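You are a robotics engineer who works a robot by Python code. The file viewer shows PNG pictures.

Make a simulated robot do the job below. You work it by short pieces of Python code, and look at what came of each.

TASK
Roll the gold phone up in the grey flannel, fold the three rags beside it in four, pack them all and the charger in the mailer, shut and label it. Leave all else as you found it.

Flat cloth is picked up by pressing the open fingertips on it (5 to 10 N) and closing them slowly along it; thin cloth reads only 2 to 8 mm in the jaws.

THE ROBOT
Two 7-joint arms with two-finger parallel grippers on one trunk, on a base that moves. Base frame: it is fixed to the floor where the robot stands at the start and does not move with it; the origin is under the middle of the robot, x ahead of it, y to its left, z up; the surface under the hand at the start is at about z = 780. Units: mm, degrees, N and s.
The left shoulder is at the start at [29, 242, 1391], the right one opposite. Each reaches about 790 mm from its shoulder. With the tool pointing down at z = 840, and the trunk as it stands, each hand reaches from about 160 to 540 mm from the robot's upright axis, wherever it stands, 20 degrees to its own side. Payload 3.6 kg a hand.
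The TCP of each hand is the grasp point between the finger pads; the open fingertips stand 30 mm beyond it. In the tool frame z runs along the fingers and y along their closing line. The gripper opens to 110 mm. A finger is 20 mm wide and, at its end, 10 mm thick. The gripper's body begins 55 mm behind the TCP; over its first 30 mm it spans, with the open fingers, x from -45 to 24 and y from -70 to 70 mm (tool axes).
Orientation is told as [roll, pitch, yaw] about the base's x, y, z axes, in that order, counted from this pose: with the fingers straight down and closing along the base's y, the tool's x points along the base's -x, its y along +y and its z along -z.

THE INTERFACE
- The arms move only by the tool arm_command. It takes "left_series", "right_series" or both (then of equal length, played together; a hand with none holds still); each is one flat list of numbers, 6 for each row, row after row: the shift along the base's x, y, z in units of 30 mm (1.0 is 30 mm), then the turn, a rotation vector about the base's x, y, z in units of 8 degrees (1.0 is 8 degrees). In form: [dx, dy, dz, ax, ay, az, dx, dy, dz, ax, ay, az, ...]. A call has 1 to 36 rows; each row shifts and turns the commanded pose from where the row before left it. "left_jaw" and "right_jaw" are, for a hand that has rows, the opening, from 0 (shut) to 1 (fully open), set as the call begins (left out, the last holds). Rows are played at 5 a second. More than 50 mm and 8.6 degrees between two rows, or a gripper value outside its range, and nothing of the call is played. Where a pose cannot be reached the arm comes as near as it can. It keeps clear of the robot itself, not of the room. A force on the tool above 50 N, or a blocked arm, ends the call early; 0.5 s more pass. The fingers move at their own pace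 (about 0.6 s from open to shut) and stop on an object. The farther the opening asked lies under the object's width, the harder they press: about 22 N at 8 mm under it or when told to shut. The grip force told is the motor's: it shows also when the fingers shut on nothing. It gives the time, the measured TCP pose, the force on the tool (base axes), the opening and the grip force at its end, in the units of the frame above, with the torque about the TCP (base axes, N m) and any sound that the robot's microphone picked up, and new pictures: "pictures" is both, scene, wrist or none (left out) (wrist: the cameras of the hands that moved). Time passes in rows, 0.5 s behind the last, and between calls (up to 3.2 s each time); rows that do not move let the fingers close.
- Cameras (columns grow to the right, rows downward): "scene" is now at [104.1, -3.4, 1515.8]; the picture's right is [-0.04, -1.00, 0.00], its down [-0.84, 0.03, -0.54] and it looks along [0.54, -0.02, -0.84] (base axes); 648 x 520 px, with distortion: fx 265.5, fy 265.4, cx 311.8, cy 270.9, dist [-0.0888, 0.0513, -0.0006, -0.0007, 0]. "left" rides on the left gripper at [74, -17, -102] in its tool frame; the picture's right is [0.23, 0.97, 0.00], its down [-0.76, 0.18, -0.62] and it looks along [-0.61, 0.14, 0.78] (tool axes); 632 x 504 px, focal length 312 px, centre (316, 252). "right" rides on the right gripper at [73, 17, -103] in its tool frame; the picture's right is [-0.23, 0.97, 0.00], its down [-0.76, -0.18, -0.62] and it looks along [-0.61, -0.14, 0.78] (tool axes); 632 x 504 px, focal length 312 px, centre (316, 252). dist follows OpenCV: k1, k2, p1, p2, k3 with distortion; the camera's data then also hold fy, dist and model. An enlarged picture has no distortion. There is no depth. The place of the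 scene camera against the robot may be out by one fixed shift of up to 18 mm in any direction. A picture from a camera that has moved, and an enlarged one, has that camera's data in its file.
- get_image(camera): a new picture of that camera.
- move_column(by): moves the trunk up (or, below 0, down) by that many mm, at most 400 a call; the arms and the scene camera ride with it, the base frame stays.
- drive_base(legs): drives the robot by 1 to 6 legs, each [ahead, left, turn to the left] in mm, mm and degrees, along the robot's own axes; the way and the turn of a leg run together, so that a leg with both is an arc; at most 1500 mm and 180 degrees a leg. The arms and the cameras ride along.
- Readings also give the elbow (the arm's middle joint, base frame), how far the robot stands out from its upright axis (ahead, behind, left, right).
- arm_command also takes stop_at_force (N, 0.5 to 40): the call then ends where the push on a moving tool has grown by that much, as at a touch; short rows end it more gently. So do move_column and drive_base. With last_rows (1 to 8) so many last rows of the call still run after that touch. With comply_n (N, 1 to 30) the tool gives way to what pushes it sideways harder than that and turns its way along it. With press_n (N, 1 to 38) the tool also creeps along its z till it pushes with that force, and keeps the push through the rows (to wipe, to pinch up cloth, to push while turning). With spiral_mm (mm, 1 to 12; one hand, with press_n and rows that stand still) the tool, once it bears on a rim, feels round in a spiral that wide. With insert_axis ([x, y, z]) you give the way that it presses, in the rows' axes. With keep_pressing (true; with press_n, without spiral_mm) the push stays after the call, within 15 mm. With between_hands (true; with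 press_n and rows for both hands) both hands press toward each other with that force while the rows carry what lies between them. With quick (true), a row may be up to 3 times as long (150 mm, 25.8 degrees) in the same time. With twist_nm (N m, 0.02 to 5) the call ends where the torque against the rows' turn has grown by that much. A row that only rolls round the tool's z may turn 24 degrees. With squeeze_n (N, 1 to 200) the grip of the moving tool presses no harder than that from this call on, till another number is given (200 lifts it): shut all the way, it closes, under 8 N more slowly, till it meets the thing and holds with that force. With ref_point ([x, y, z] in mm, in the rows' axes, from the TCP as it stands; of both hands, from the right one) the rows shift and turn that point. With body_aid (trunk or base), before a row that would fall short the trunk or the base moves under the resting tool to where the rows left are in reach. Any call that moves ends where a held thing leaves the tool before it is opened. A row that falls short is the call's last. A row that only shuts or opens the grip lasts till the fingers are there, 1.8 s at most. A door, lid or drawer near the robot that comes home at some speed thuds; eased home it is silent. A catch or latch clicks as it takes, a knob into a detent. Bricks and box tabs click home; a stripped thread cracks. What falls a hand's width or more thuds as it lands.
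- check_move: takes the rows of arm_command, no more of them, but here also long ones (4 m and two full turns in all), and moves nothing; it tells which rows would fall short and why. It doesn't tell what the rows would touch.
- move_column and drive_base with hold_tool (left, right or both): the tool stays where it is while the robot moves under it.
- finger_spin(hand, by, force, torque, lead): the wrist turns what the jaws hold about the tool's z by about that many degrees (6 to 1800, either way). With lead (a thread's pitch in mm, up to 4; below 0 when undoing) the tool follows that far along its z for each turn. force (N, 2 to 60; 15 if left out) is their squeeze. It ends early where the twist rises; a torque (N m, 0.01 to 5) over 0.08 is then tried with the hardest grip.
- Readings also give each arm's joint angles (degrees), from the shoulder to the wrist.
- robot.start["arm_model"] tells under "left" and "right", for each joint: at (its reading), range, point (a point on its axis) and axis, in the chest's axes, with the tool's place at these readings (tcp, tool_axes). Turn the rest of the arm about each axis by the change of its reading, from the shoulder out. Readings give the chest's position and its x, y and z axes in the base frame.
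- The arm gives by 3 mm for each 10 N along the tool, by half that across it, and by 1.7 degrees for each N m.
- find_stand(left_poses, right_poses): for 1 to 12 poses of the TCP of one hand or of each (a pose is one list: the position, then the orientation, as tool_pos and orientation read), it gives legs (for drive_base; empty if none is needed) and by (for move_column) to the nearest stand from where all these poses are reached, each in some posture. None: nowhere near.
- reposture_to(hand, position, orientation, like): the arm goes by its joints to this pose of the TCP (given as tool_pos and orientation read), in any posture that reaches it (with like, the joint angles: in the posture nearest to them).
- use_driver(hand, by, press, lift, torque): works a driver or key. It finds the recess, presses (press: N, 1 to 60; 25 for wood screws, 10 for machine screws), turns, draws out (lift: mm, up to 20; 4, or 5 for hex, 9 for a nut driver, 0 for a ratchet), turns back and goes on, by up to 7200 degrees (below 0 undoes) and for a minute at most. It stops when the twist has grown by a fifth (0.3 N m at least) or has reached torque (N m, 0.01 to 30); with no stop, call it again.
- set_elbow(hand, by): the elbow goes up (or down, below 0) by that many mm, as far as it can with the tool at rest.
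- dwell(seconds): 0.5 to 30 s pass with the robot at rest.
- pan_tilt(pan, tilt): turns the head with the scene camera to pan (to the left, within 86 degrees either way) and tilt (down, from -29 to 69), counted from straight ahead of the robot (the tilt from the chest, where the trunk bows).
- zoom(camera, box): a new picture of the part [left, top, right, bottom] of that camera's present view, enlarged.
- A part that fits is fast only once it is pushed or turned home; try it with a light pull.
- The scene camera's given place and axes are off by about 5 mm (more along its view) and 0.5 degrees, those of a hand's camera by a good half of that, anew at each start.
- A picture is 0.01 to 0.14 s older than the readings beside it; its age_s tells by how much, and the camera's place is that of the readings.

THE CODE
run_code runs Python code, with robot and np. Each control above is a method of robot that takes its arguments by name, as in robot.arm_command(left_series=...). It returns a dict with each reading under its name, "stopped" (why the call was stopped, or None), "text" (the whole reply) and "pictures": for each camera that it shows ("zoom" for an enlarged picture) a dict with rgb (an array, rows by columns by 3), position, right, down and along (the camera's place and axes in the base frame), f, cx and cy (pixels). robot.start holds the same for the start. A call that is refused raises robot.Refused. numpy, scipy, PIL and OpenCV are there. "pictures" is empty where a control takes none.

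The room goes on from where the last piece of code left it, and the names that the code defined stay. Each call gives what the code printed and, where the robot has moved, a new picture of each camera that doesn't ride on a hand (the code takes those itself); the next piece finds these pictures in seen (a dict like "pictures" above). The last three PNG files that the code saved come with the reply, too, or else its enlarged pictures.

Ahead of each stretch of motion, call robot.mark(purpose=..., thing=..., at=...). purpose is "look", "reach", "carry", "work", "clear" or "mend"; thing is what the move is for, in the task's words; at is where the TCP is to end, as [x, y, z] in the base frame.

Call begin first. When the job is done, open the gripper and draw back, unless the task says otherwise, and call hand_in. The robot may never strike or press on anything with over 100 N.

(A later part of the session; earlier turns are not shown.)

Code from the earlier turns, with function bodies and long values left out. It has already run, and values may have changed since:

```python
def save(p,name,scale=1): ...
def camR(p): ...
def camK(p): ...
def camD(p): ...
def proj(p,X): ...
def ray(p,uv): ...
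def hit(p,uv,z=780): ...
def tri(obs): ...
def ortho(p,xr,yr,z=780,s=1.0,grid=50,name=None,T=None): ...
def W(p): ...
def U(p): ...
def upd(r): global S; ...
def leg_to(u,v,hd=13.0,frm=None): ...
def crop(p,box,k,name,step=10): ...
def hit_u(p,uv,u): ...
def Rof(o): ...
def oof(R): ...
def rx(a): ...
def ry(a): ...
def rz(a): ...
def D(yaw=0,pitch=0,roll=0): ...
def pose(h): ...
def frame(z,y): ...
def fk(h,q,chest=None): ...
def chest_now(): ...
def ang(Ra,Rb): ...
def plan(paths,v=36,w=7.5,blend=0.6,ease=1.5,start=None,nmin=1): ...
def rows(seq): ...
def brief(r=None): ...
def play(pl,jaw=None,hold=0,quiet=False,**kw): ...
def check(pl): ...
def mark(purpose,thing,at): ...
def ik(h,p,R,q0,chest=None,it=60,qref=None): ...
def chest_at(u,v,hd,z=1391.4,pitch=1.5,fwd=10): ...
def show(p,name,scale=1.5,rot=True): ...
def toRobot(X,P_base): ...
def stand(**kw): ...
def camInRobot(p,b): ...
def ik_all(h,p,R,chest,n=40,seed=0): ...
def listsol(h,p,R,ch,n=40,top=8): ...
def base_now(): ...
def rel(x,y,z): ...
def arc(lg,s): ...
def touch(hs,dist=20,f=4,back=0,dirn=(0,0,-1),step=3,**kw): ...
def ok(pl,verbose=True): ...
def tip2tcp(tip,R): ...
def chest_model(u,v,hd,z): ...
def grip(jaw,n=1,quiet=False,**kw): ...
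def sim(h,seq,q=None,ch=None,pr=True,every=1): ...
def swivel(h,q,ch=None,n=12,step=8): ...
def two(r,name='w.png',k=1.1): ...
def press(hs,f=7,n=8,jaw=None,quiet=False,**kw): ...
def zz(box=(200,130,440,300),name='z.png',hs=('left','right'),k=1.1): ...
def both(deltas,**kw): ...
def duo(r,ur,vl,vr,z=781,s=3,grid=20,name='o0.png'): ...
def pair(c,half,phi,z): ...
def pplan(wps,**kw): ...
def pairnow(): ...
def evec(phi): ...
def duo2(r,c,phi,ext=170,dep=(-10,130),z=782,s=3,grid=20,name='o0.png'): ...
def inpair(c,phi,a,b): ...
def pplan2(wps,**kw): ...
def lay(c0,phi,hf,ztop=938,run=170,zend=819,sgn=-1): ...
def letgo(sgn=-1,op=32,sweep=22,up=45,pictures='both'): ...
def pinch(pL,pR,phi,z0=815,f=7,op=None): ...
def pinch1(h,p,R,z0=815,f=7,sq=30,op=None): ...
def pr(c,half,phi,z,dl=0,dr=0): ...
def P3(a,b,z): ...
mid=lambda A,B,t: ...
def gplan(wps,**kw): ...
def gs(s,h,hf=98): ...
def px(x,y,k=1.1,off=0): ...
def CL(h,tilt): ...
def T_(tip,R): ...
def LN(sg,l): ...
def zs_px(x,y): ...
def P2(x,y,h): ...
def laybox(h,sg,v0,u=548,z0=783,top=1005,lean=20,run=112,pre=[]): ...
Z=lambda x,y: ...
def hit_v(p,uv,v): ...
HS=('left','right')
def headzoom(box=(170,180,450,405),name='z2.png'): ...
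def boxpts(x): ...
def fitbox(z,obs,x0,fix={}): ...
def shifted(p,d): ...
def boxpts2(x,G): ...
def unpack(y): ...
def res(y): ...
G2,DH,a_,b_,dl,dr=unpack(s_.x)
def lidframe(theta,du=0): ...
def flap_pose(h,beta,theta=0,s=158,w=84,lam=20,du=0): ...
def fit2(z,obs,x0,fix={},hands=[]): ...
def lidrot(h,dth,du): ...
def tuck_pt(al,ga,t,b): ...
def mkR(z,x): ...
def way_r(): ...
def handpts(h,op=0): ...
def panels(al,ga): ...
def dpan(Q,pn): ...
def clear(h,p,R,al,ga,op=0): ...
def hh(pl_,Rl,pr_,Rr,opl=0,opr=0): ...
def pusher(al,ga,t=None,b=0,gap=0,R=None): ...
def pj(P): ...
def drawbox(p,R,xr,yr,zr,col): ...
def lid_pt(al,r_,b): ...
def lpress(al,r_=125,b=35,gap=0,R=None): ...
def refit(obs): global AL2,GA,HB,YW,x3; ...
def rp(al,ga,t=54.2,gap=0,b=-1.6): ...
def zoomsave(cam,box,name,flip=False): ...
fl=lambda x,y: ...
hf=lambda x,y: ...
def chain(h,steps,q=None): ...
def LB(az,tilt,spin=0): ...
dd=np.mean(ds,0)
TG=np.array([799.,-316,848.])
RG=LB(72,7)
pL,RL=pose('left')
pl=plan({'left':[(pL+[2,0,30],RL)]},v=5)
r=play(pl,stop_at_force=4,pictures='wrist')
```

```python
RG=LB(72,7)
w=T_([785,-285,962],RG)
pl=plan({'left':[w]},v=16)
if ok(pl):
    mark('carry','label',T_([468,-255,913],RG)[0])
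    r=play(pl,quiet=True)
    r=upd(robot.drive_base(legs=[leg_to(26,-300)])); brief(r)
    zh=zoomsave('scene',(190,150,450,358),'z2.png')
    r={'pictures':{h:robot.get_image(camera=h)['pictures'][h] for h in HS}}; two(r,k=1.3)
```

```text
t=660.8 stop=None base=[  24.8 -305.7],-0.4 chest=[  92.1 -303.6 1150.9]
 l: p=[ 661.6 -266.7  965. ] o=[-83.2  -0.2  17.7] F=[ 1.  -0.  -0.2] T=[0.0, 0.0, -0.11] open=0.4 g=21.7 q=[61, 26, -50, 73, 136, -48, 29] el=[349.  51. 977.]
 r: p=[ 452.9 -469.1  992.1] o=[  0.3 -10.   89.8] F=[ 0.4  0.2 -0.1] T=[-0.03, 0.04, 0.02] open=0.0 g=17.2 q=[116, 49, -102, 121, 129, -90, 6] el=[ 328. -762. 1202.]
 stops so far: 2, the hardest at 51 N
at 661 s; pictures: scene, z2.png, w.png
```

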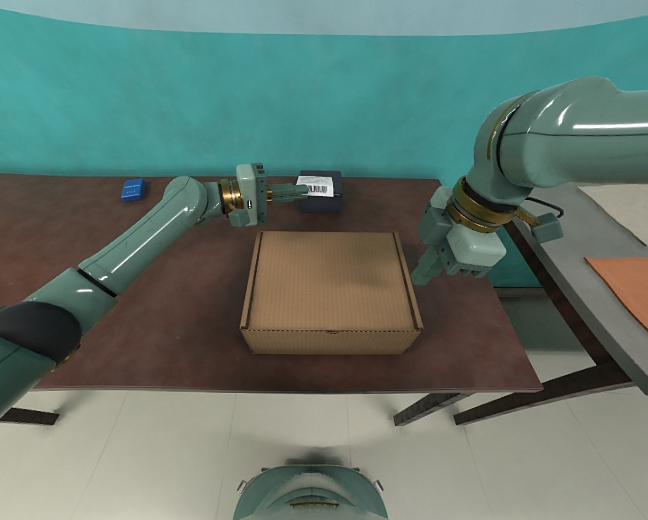

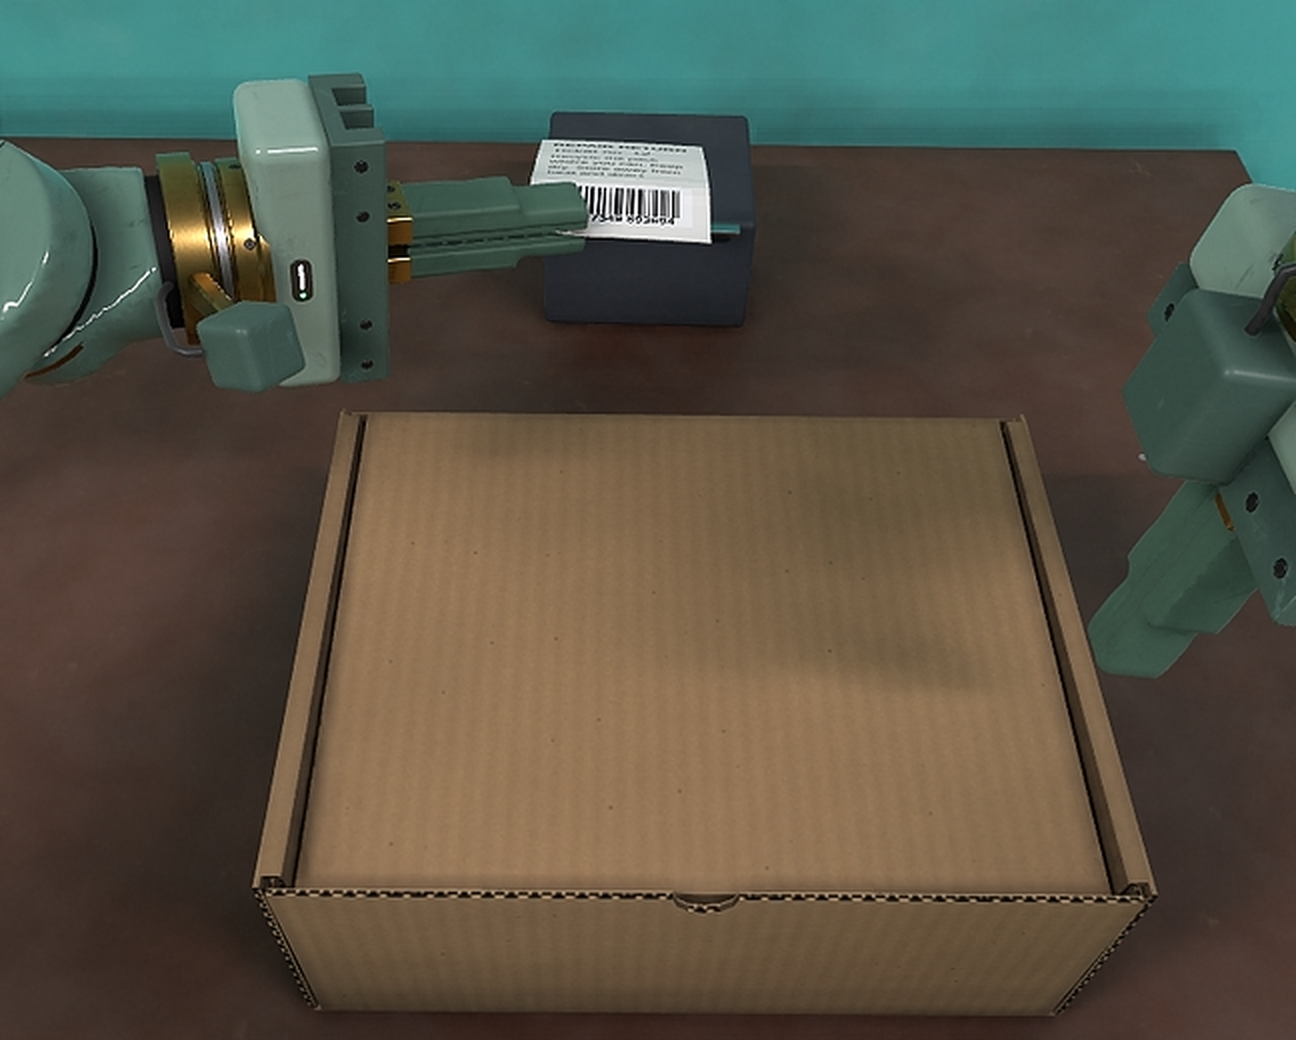

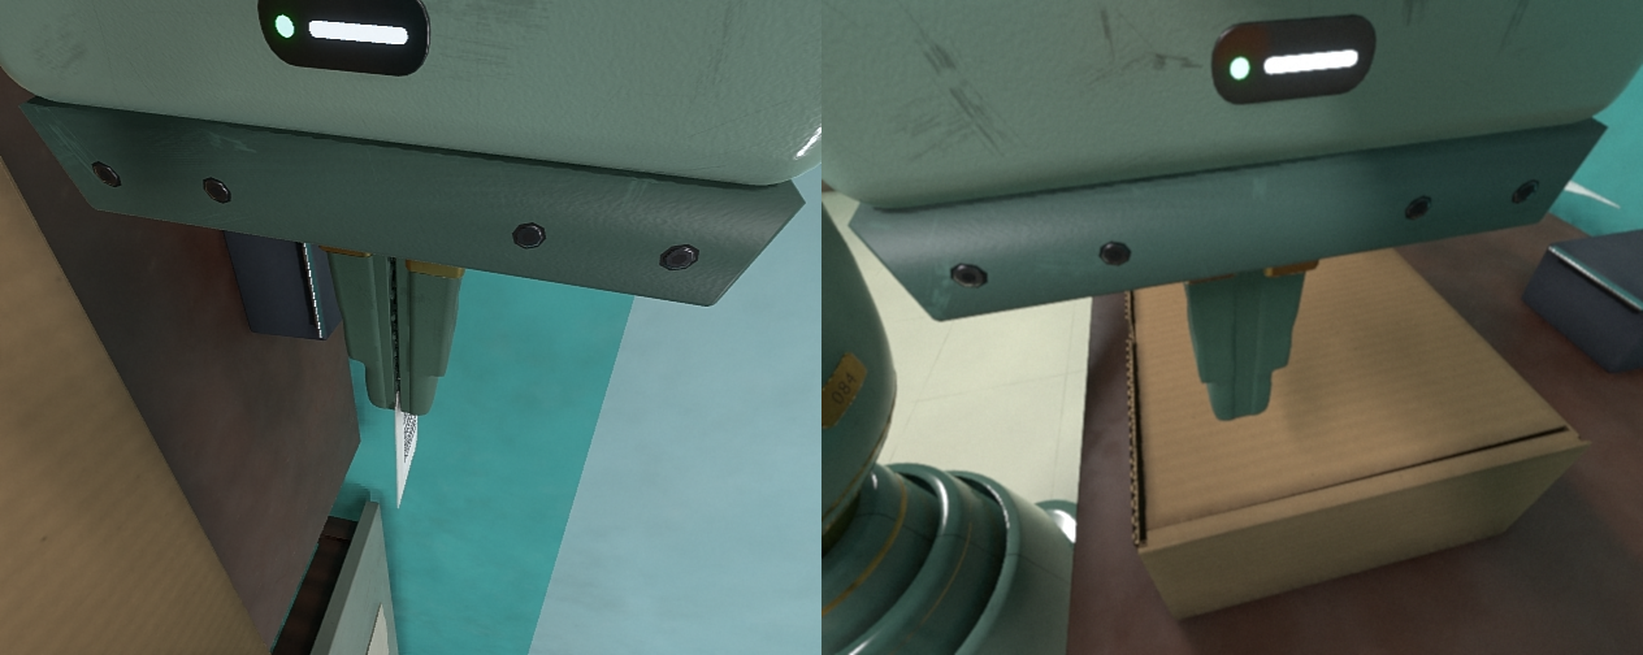

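```python
lc=r['pictures']['left']; rc=r['pictures']['right']
def PX(x,y,h,k=1.3): return (631-((x+.5)/k-.5-(632 if h=='r' else 0)),503-((y+.5)/k-.5))
h2=shifted(zh,DH); h2=dict(h2); h2['position']=np.array(h2['position'])+dd
pL,RL=pose('left')
for k,o in {'btopR':[(h2,hf(1022,416)),(rc,PX(1589,441,'r'))],'ftopR':[(h2,hf(1157,893)),(rc,PX(1138,551,'r'))],'lab farR':[(h2,hf(703,146)),(rc,PX(1620,207,'r'))],'lab nearR':[(h2,hf(711,243)),(lc,PX(399,509,'l'))]}.items():
    X,e=tri(o); print(k,U(X),e,'rel tip',(U(X)-(pL+30*RL[:,2])).round(1))
for z in (888,891):
    C=np.array([U(c) for c in hit(h2,np.array([hf(343,410),hf(1022,416),hf(1157,893),hf(253,886)]),z)]); print(z,C[:,:2].tolist(),[round(float(np.linalg.norm(C[i]-C[(i+1)%4])),1) for i in range(4)])
print('tip px',(proj(h2,W((pL+RL@np.array([10,0,31.]))[None]))[0]*2).round())
```

```text
btopR [ 624.1 -489.4  893.5] [2.7, 2.7] rel tip [ -46.6 -194.3  -68. ]
ftopR [ 400.  -486.1  890.8] [2.8, 2.8] rel tip [-270.6 -191.1  -70.7]
lab farR [ 761.7 -355.1  937.1] [1.5, 1.5] rel tip [ 91.1 -60.1 -24.4]
lab nearR [ 657.3 -351.1  957.6] [0.6, 0.6] rel tip [-13.4 -56.   -3.9]
888 [[631.9200525424737, -191.2286552399251], [625.931602736329, -491.04825331129484], [398.93563409516423, -488.91451899065925], [403.6369412629876, -188.3365317698199]] [299.9, 227.0, 300.6, 228.3]
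891 [[628.7405047142613, -192.08941771095726], [622.7975574038002, -489.6308736238907], [397.5263895737998, -487.5133522197623], [402.191974440187, -189.21926968357505]] [297.6, 225.3, 298.3, 226.6]
tip px [584. 228.]
at 661 s; pictures: none, as the robot has not moved
```

```python
HB=np.array([625.,-341,890.5]); YW=-0.8
RP_=LB(70.6,5.5); RW=rz(YW)@D(90,0,8)
wl=[T_([645,-260,968],mid(RL,RP_,.3)),T_([500,-255,952],RP_),T_([468,-255,934],RP_),T_([468,-255,913],RP_)]
pR,RR=pose('right')
wr=[(pR+[5,5,2],RR),T_([520,-385,965],RW),T_([548,-315,950],RW),T_([555,-280,925],RW)]
pl=plan({'left':wl,'right':wr},v=[24,32,22,10],blend=0.5)
for (p_,R_),(p2,R2) in zip(pl['left'],pl['right']): print((p_+30*R_[:,2]).round(),clear('left',p_,R_,0,90),round(hh(p_,R_,p2,R2)))
if ok(pl):
    r=play(pl,pictures='wrist'); two(r,k=1.3); zh=zoomsave('scene',(210,200,400,352),'z2.png')
```

```text
[ 671. -295.  961.] fing 63 lid | body 9 lid 222
[ 666. -289.  963.] fing 62 lid | body 10 lid 222
[ 653. -272.  966.] fing 61 lid | body 13 sL 223
[ 632. -261.  966.] fing 61 lid | body 17 sL 212
[ 602. -259.  963.] fing 58 lid | body 15 sL 188
[ 571. -257.  960.] fing 54 lid | body 13 sL 162
[ 540. -256.  956.] fing 51 lid | body 12 sL 136
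[ 510. -255.  953.] fing 47 lid | body 12 sL 119
[ 494. -255.  948.] fing 43 lid | body 11 sL 106
[ 484. -255.  943.] fing 38 lid | body 11 sL 93
[ 475. -255.  938.] fing 33 lid | body 10 sL 83
[ 469. -255.  933.] fing 28 lid | body 10 sL 79
[ 468. -255.  928.] fing 23 lid | body 9 sL 76
[ 468. -255.  924.] fing 18 lid | body 9 sL 72
[ 468. -255.  919.] fing 13 lid | body 9 sL 70
[ 468. -255.  915.] fing 9 lid | body 8 sL 68
[ 468. -255.  913.] fing 7 lid | body 8 sL 67
t=664.5 stop=None base=[  25.  -305.7],-0.4 chest=[  91.3 -303.5 1151.7]
 l: p=[ 457.6 -226.1  916.3] o=[-84.7   0.   19.2] F=[ 0.7 -0.1  0.3] T=[0.04, 0.01, -0.07] open=0.4 g=22.2 q=[28, 50, -46, 119, 125, -24, 23] el=[198. 165. 950.]
 r: p=[ 554.8 -284.   954.7] o=[ 0.1 -7.9 89.2] F=[ 0.2 -0.  -0.1] T=[0.01, 0.03, 0.01] open=0.0 g=17.5 q=[107, 8, -100, 78, 128, -89, 4] el=[ 421. -565. 1178.]
 left joints allow a turn about the tool's z of: [220.0, -180.0] | right joints allow a turn about the tool's z of: [190.0, -190.0] | stops so far: 2, the hardest at 51 N
at 664 s; pictures: scene, w.png, z2.png
```

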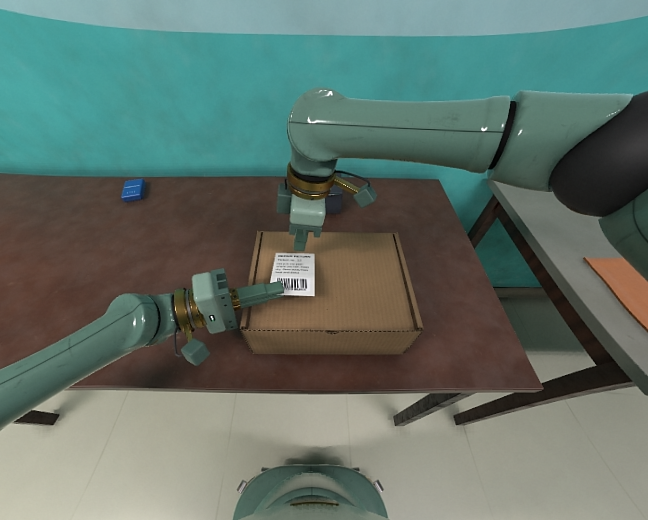

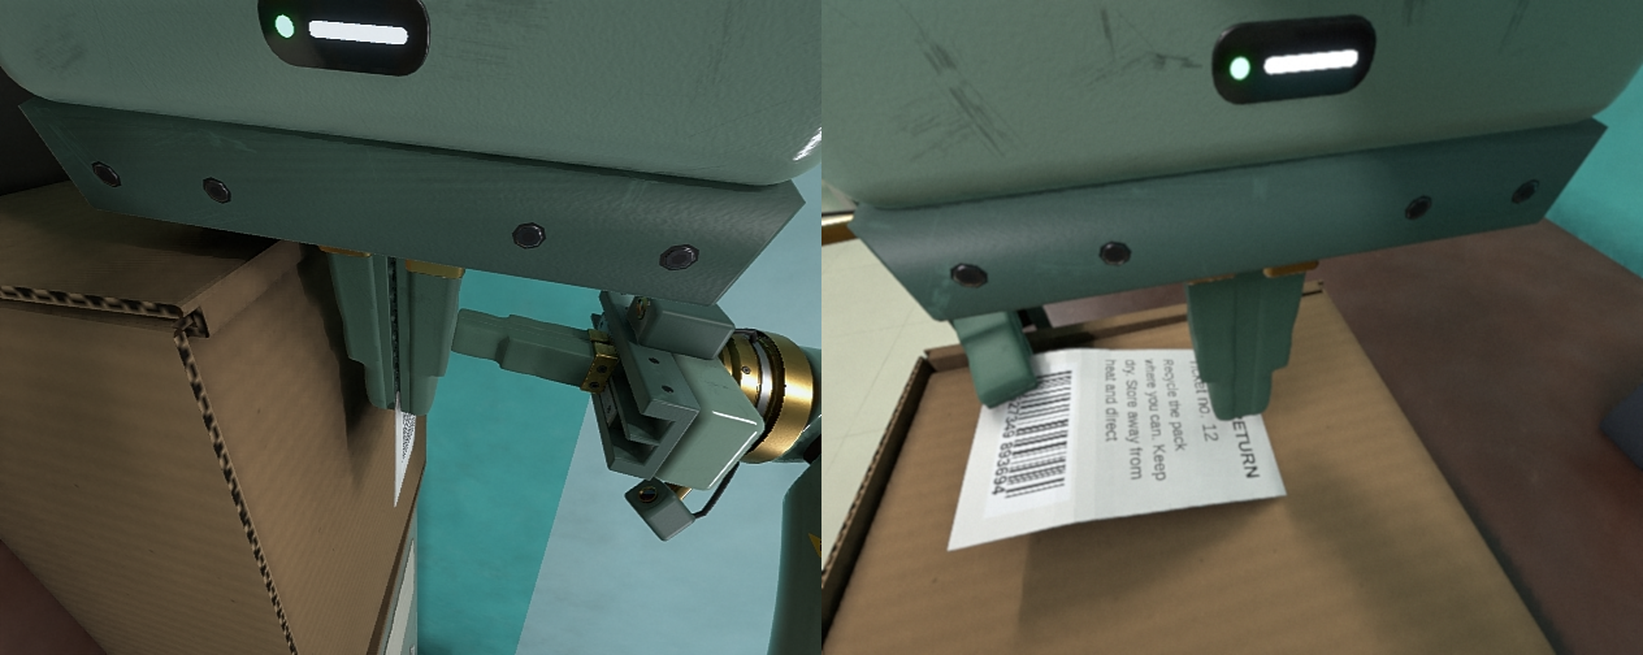

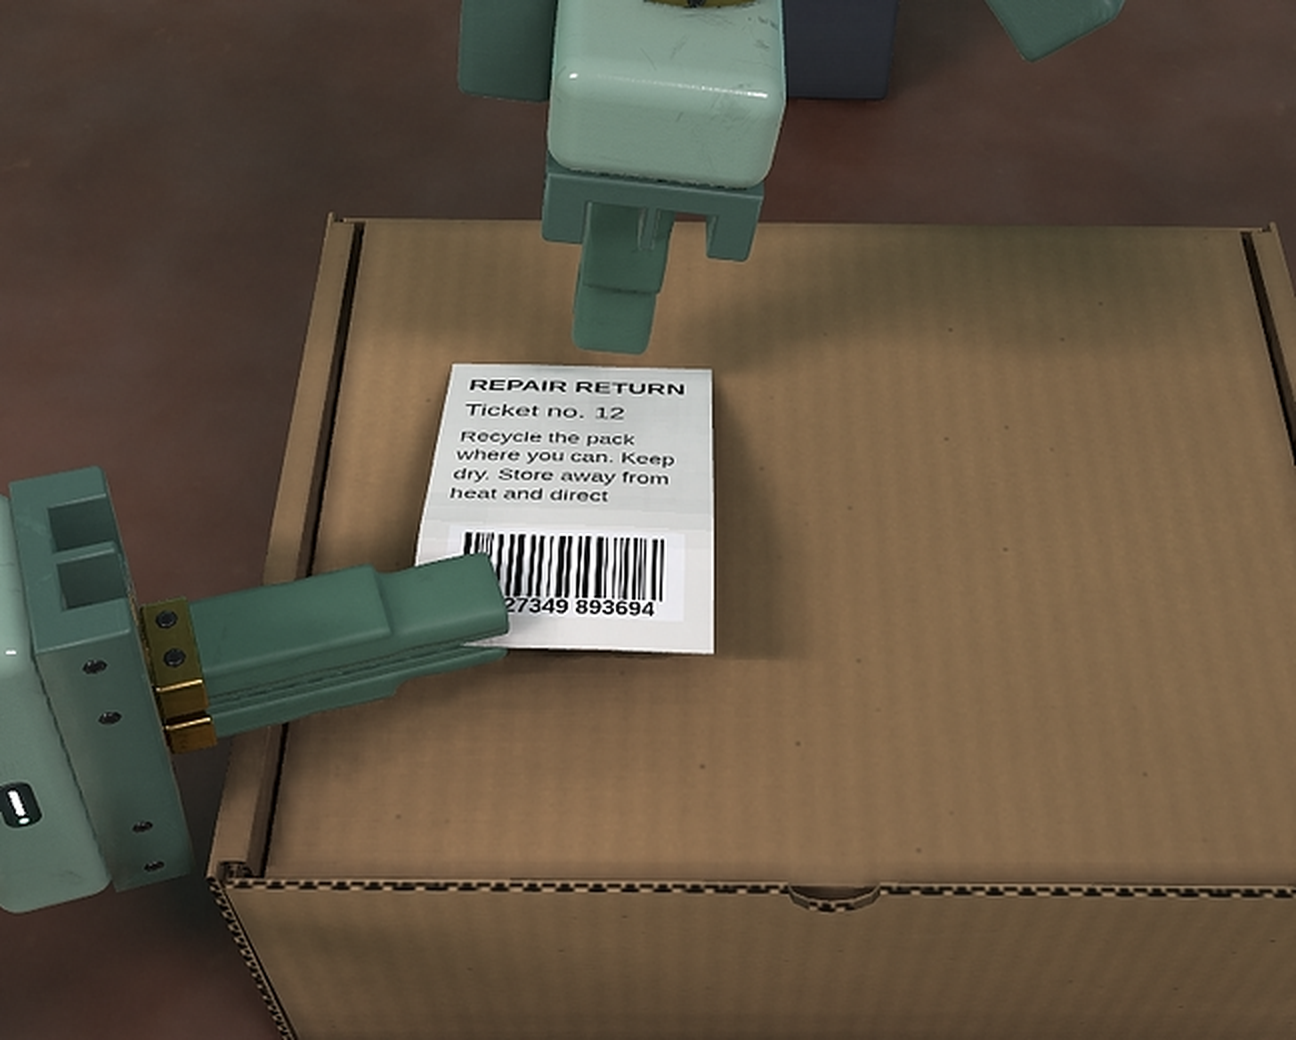

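```python
lc=r['pictures']['left']; rc=r['pictures']['right']
def headfix(z):
    h2=dict(shifted(z,DH)); h2['position']=np.array(h2['position'])+dd; return h2
h2=headfix(zh); pR,RR=pose('right')
for k,o in {'farR':[(h2,hf(711,369)),(rc,PX(1286,495,'r'))],'nearR':[(h2,hf(714,654)),(rc,PX(947,550,'r'))],'btopL':[(h2,hf(330,213)),(rc,PX(1324,283,'r'))]}.items():
    X,e=tri(o); print(k,U(X),e)
for z in (886,889,892): print(z,[U(c).round(1).tolist() for c in hit(h2,np.array([hf(453,363),hf(711,369)]),z)],[U(c).round(1).tolist() for c in hit(rc,np.array([PX(1286,495,'r')]),z)])
print([(proj(h2,W((pR+RR@np.array([a,b,31.]))[None]))[0]*2).round().tolist() for a in(-10,10) for b in(-10,10)])
```

```text
farR [ 566.4 -310.4  888.4] [1.7, 1.7]
nearR [ 453.3 -308.8  908.4] [2.3, 2.3]
btopL [ 633.1 -190.3  889.1] [0.9, 0.9]
886 [[570.0, -234.5, 886.0], [567.1, -311.8, 886.0]] [[567.8, -307.8, 886.0]]
889 [[567.3, -235.0, 889.0], [564.4, -311.7, 889.0]] [[567.2, -309.0, 889.0]]
892 [[564.6, -235.5, 892.0], [561.7, -311.6, 892.0]] [[566.6, -310.2, 892.0]]
[[563.0, 281.0], [559.0, 334.0], [634.0, 289.0], [632.0, 341.0]]
at 664 s; pictures: none, as the robot has not moved
```

```python
RW=rz(YW)@D(90,0,0)
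pl=plan({'right':[T_([552,-272,902],RW)]},v=10)
if ok(pl):
    mark('work','label',T_([552,-272,890],RW)[0])
    r=play(pl,quiet=True)
    r=press(['right'],f=9,n=7,keep_pressing=True,pictures='wrist'); r['pictures']['left']=robot.get_image(camera='left')['pictures']['left']; two(r,k=1.3); zh=zoomsave('scene',(210,200,400,352),'z2.png')
```

```text
t=667.3 stop=None base=[  25.  -305.7],-0.4 chest=[  90.8 -303.6 1151.7]
 l: p=[ 458.5 -226.1  915.5] o=[-84.4   0.1  19.6] F=[ 3.7 -0.  -2. ] T=[0.11, 0.08, 0.05] open=0.4 g=22.0 q=[29, 51, -47, 119, 124, -23, 24] el=[199. 165. 951.]
 r: p=[ 551.5 -271.7  924.9] o=[ 0.1  0.  89.4] F=[-2.6 -1.2  8.4] T=[-0.02, 0.09, 0.05] open=0.0 g=17.5 q=[106, 1, -104, 72, 128, -94, 7] el=[ 421. -524. 1169.]
 left_mean force: [2.78, 0.76, -1.25] | right_mean force: [-1.48, -1.02, 5.38] | right joints allow a turn about the tool's z of: [190.0, -200.0] | stops so far: 2, the hardest at 51 N
at 667 s; pictures: scene, w.png, z2.png
```

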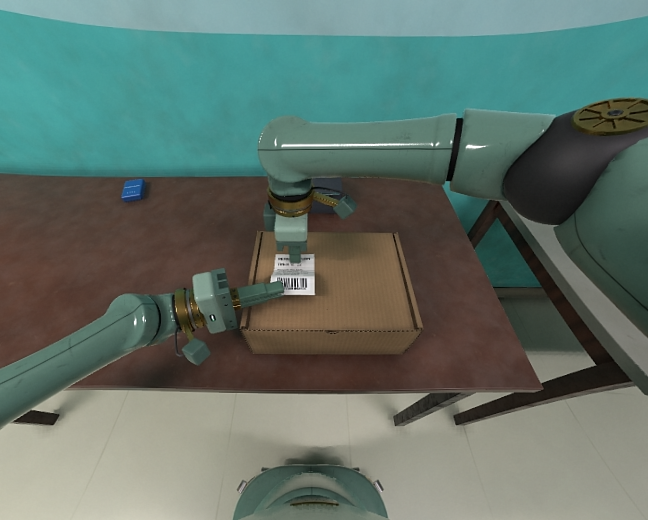

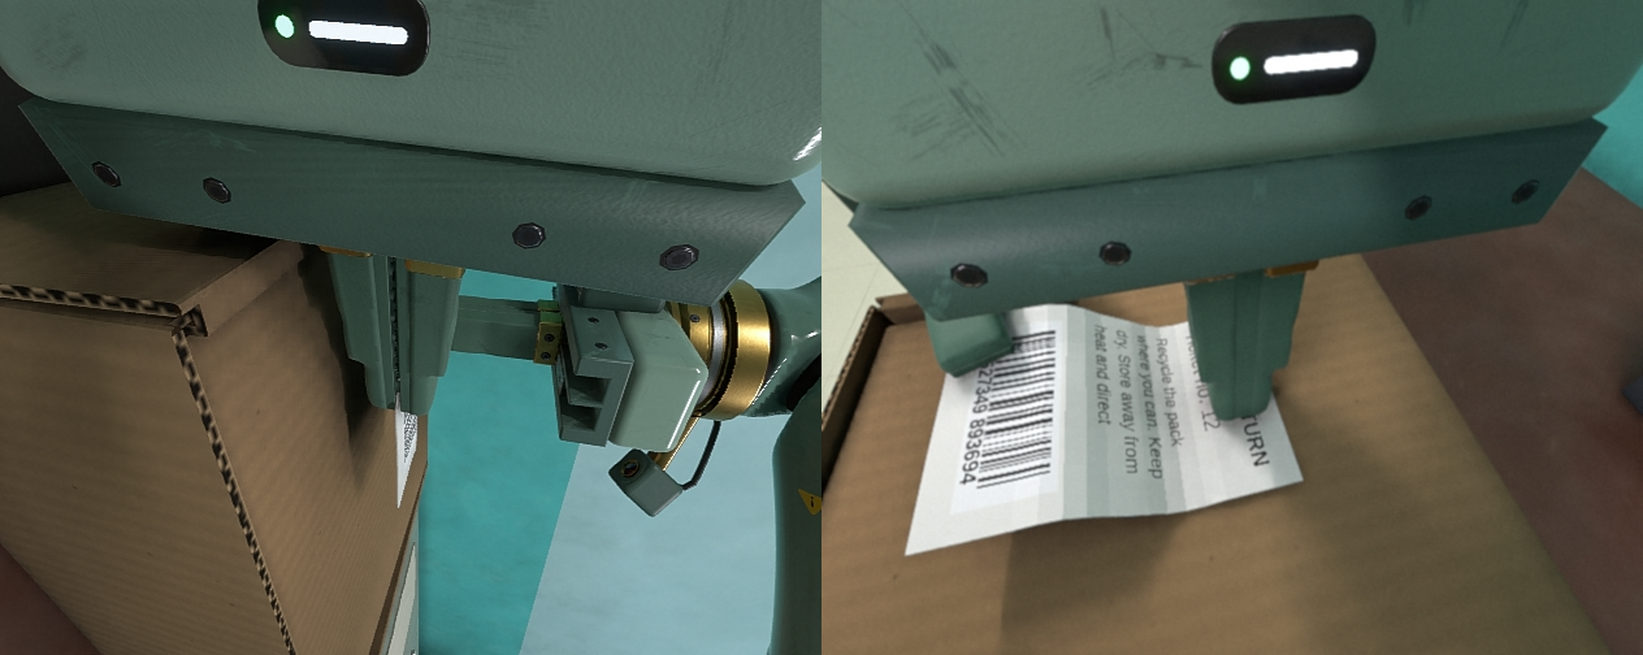

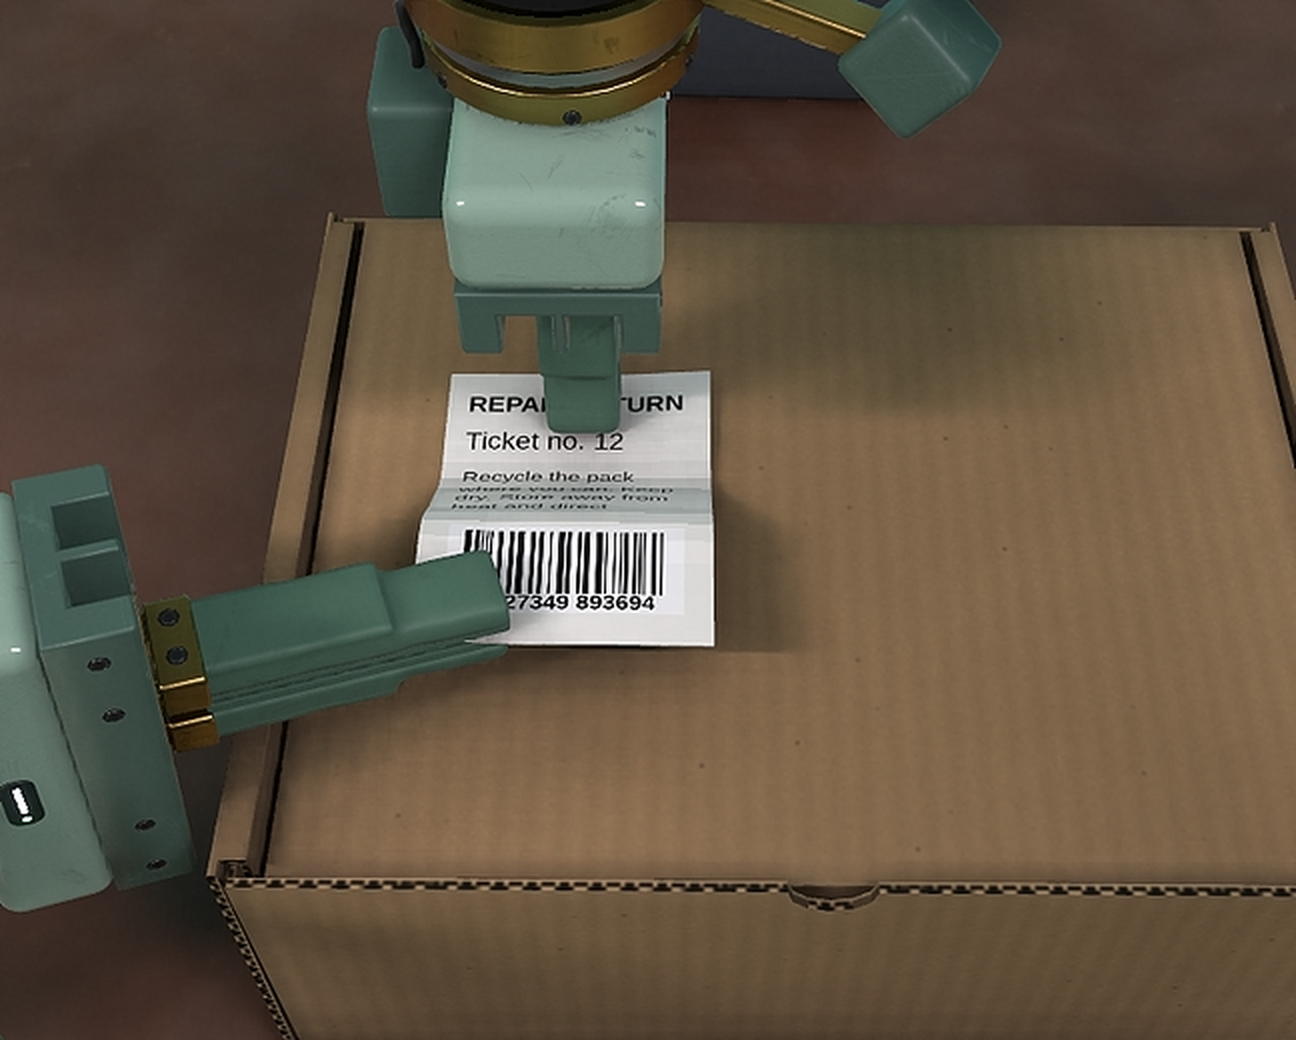

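```python
pL,RL=pose('left')
tgt=pL-RL[:,2]*34+[0,0,1]
mark('clear','label',tgt)
grip({'left':10},n=1)
pl=plan({'left':[(tgt,RL)]},v=6)
r=play(pl,stop_at_force=6,pictures='wrist'); r['pictures']['right']=robot.get_image(camera='right')['pictures']['right']; two(r,k=1.3); zh=zoomsave('scene',(210,200,400,352),'z2.png')
```

```text
t=667.9 stop=None base=[  24.9 -305.6],-0.4 chest=[  91.  -303.4 1151.7]
 l: p=[ 457.2 -226.4  916.1] o=[-84.4   0.   19.4] F=[ 0.6 -0.   0.1] T=[0.03, -0.01, -0.07] open=10.4 g=0.1 q=[29, 51, -47, 119, 124, -23, 24] el=[199. 165. 951.]
 r: p=[ 551.8 -271.8  924.7] o=[-0.1  0.  89.3] F=[-1.  -1.   8.2] T=[-0.07, 0.05, 0.01] open=0.0 g=17.5 q=[106, 1, -104, 71, 128, -94, 7] el=[ 421. -524. 1169.]
 left_mean force: [1.61, 0.09, -0.41] | right_mean force: [-1.25, -1.18, 7.99] | left joints allow a turn about the tool's z of: [220.0, -180.0] | stops so far: 2, the hardest at 51 N
t=670.0 stop=None base=[  25.  -305.7],-0.4 chest=[  91.  -303.4 1151.6]
 l: p=[ 447.6 -194.2  920.4] o=[-84.5   0.1  19.4] F=[ 0.8 -0.4  0.1] T=[0.03, 0.0, -0.08] open=10.4 g=0.1 q=[22, 54, -39, 121, 132, -28, 19] el=[173. 181. 960.]
 r: p=[ 551.8 -271.8  924.7] o=[-0.1  0.  89.3] F=[-1.1 -0.9  8.1] T=[-0.05, 0.06, 0.0] open=0.0 g=17.6 q=[106, 1, -104, 71, 128, -93, 7] el=[ 421. -524. 1169.]
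 left joints allow a turn about the tool's z of: [220.0, -180.0] | stops so far: 2, the hardest at 51 N
at 670 s; pictures: scene, w.png, z2.png
```

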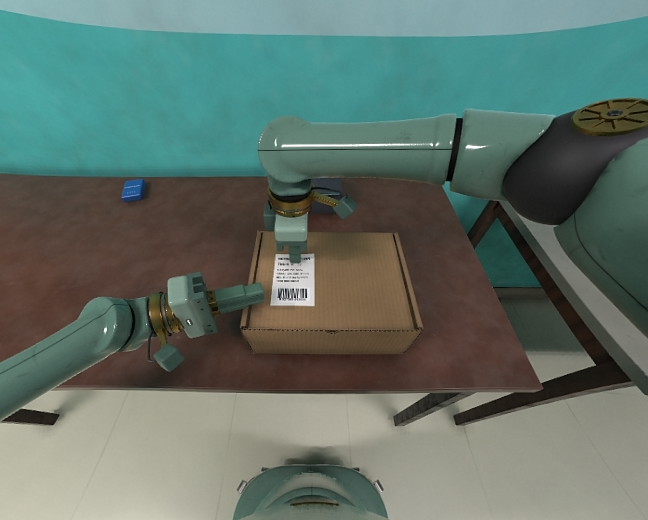

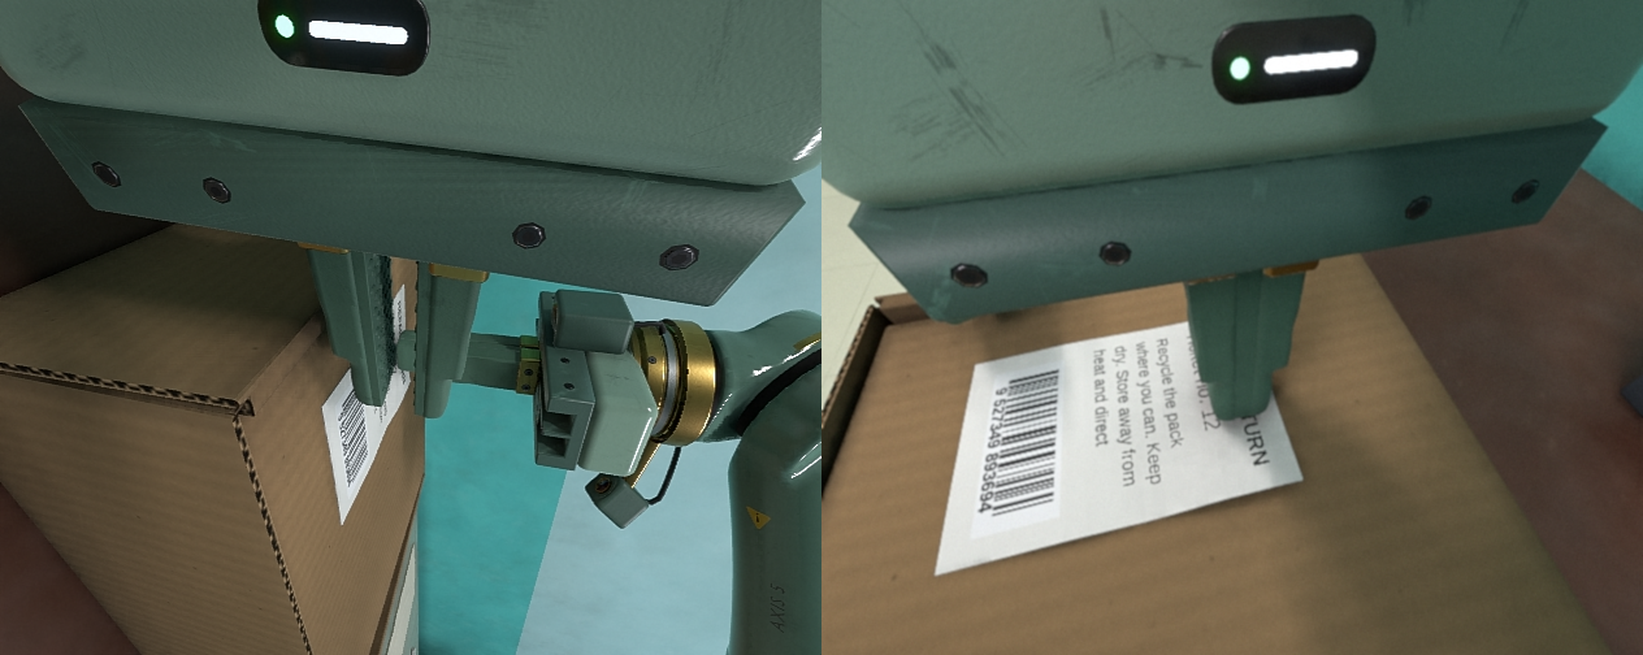

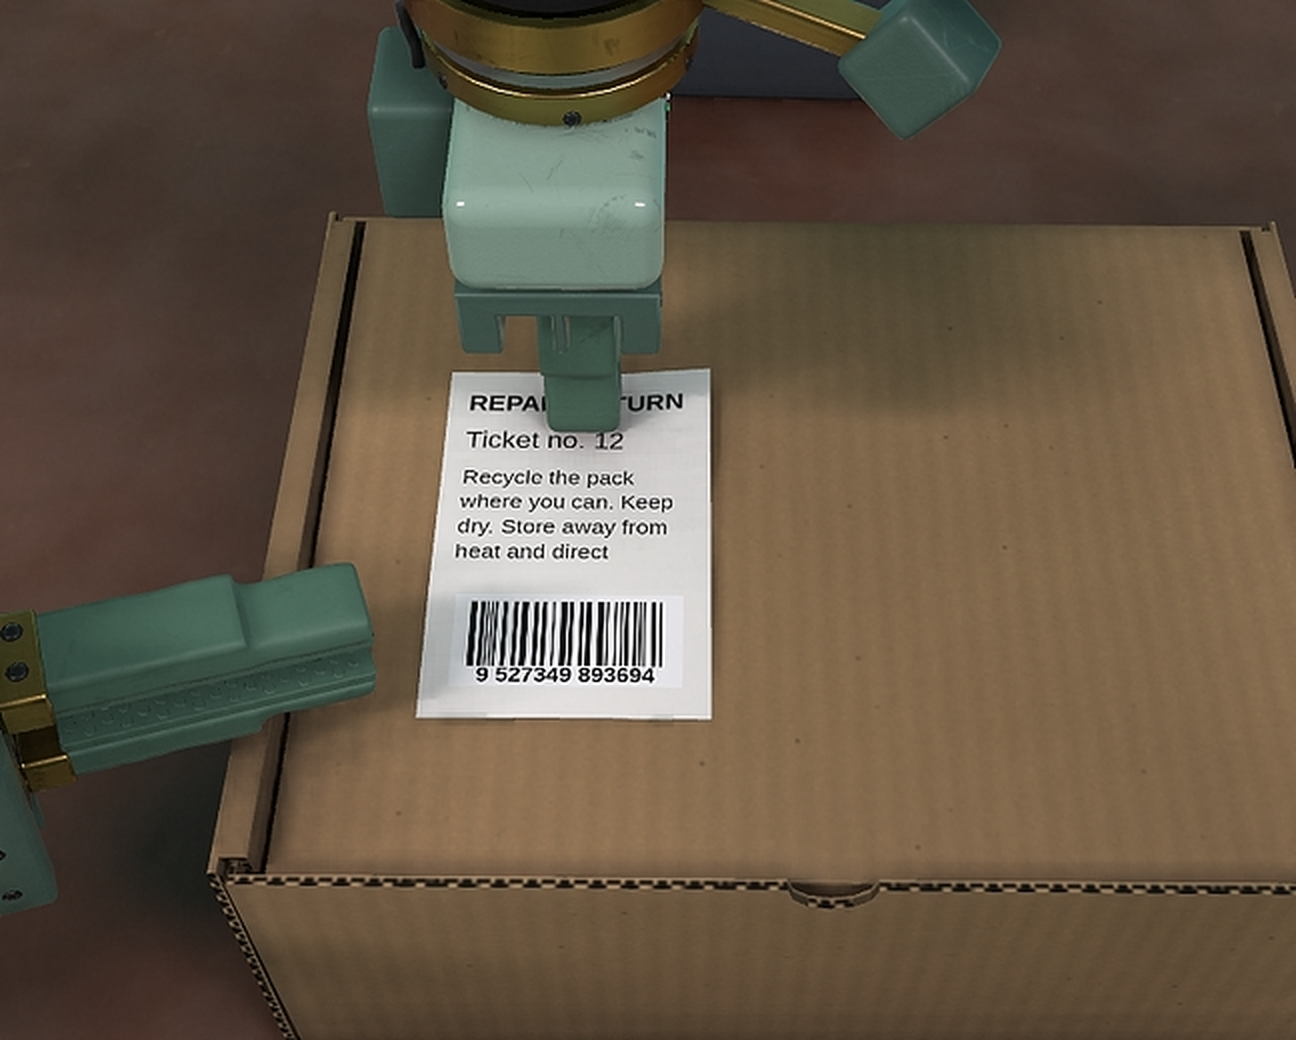

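```python
zr=zoomsave('right',(230,40,570,290),'z4.png',True)
zl=zoomsave('left',(280,80,420,300),'z3.png',True)
h2=headfix(zh)
C=np.array([U(c) for c in hit(h2,np.array([hf(452,372),hf(710,368),hf(711,719),hf(416,717)]),888.5)]); print(C.round(1))
rc=r['pictures']['right']; print([U(c).round(1) for c in hit(rc,np.array([PX(1303,480,'r'),PX(935,574,'r'),PX(975,365,'r')]),890)])
```

```text
[[ 564.  -234.9  888.5]
 [ 565.  -311.5  888.5]
 [ 444.9 -310.3  888.5]
 [ 446.  -234.8  888.5]]
[array([ 565.9, -308.8,  890. ]), array([ 453.2, -308.6,  890. ]), array([ 454.2, -234.9,  890. ])]
at 670 s; pictures: z4.png, z3.png
```

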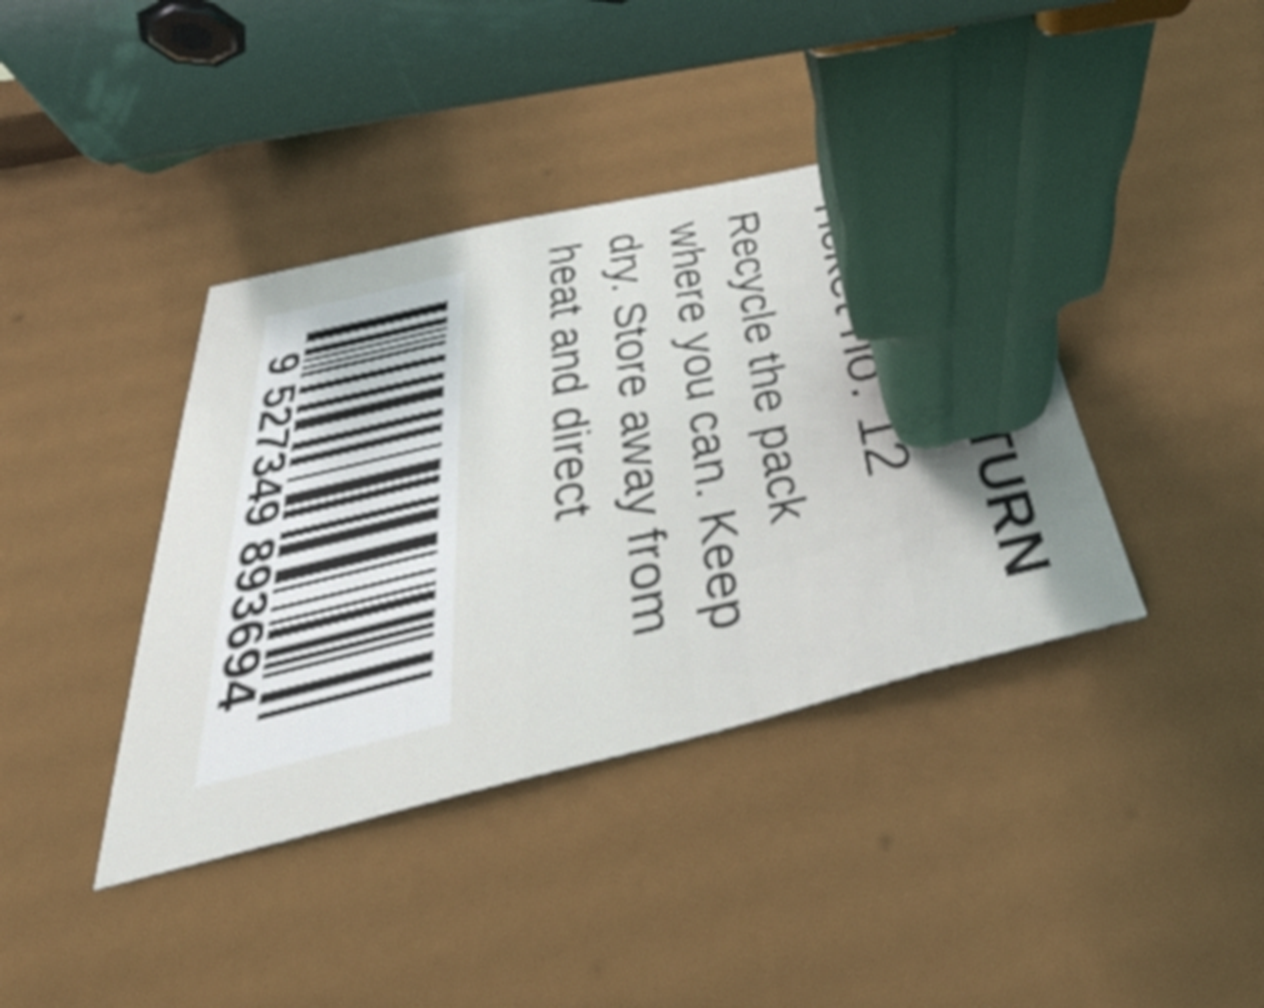

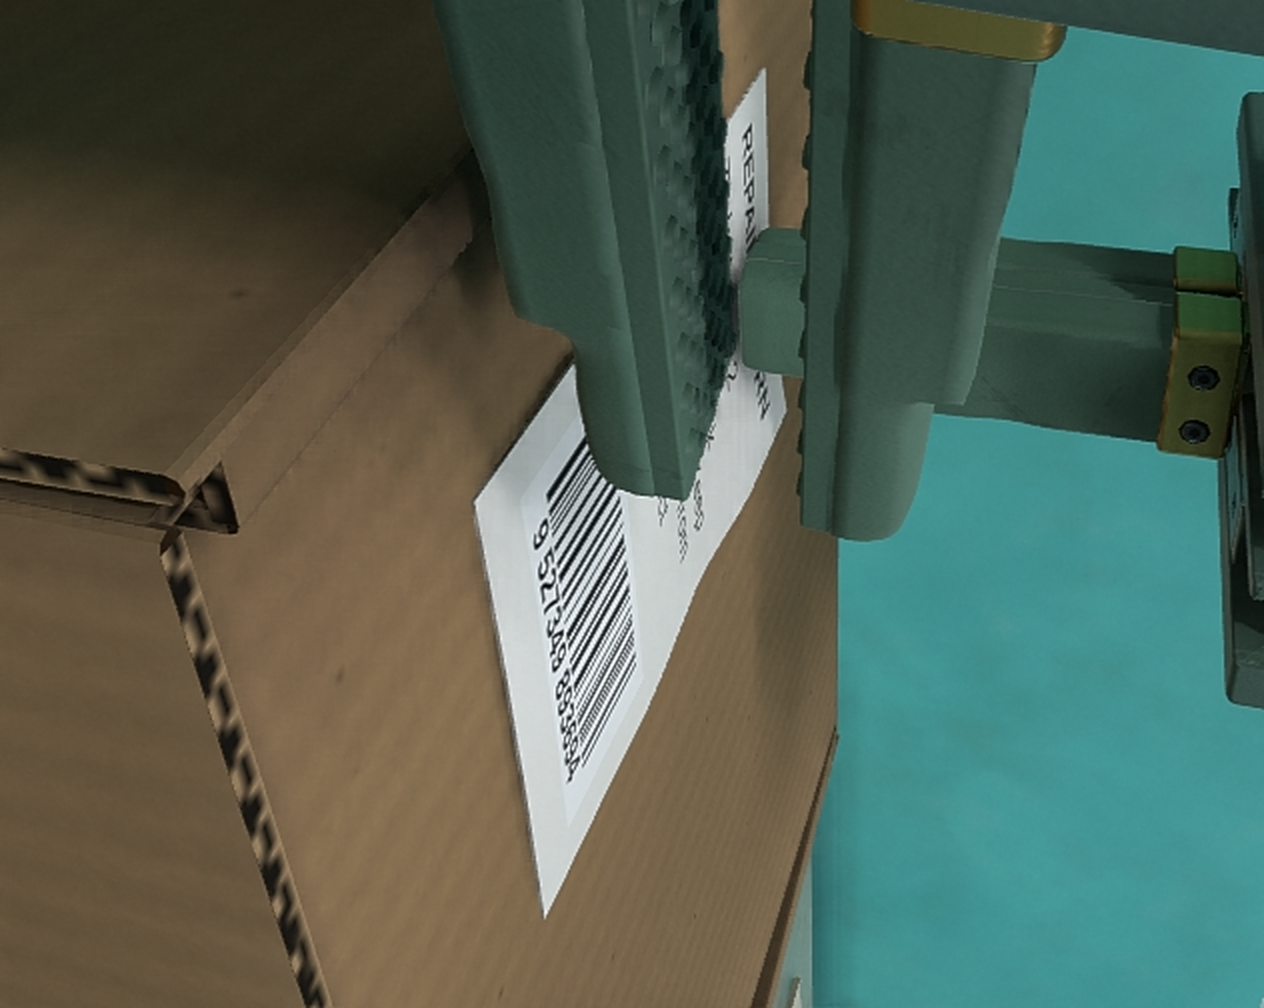

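```python
pL,RL=pose('left')
mark('work','mailer',pL-[0,0,8])
r=press(['left'],f=11,n=7,keep_pressing=True,insert_axis=[0,0,-1])
pR,RR=pose('right')
pl=plan({'right':[(np.array([461,-271.5,pR[2]]),RW)]},v=8)
if ok(pl):
    mark('work','label',pl['right'][-1][0])
    r=play(pl,press_n=7,pictures='wrist'); r['pictures']['left']=robot.get_image(camera='left')['pictures']['left']; two(r,k=1.3); zh=zoomsave('scene',(210,200,400,352),'z2.png')
```

```text
t=671.7 stop=None base=[  25.  -305.7],-0.4 chest=[  90.6 -303.4 1151.7]
 l: p=[ 446.9 -194.1  910.3] o=[-84.7  -0.1  19.4] F=[ 0.8 -0.4 11.3] T=[0.06, -0.02, -0.06] open=7.8 g=0.1 q=[20, 53, -38, 119, 133, -29, 17] el=[169. 176. 953.]
 r: p=[ 551.7 -271.8  924.6] o=[-0.3  0.  89.3] F=[0.5 1.5 7.9] T=[-0.01, 0.02, 0.0] open=0.0 g=17.6 q=[106, 1, -104, 72, 127, -93, 7] el=[ 421. -525. 1169.]
 left_mean force: [0.99, 0.64, 5.37] | right_mean force: [-0.39, -0.9, 8.65] | left joints allow a turn about the tool's z of: [220.0, -180.0] | stops so far: 2, the hardest at 51 N
t=674.7 stop=None base=[  25.  -305.7],-0.4 chest=[  91.2 -303.4 1151.7]
 l: p=[ 446.9 -194.1  910.4] o=[-84.6   0.   19.4] F=[-0.6  0.9 11.1] T=[0.07, -0.01, -0.08] open=7.8 g=0.2 q=[20, 53, -38, 120, 133, -29, 17] el=[169. 176. 953.]
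 r: p=[ 462.1 -272.   921.3] o=[-0.1 -0.2 89.1] F=[5.7 0.1 6.7] T=[-0.07, -0.11, 0.07] open=0.0 g=17.2 q=[109, 5, -106, 96, 123, -88, 24] el=[ 420. -549. 1188.]
 right joints allow a turn about the tool's z of: [190.0, -230.0] | stops so far: 2, the hardest at 51 N
at 675 s; pictures: scene, w.png, z2.png
```

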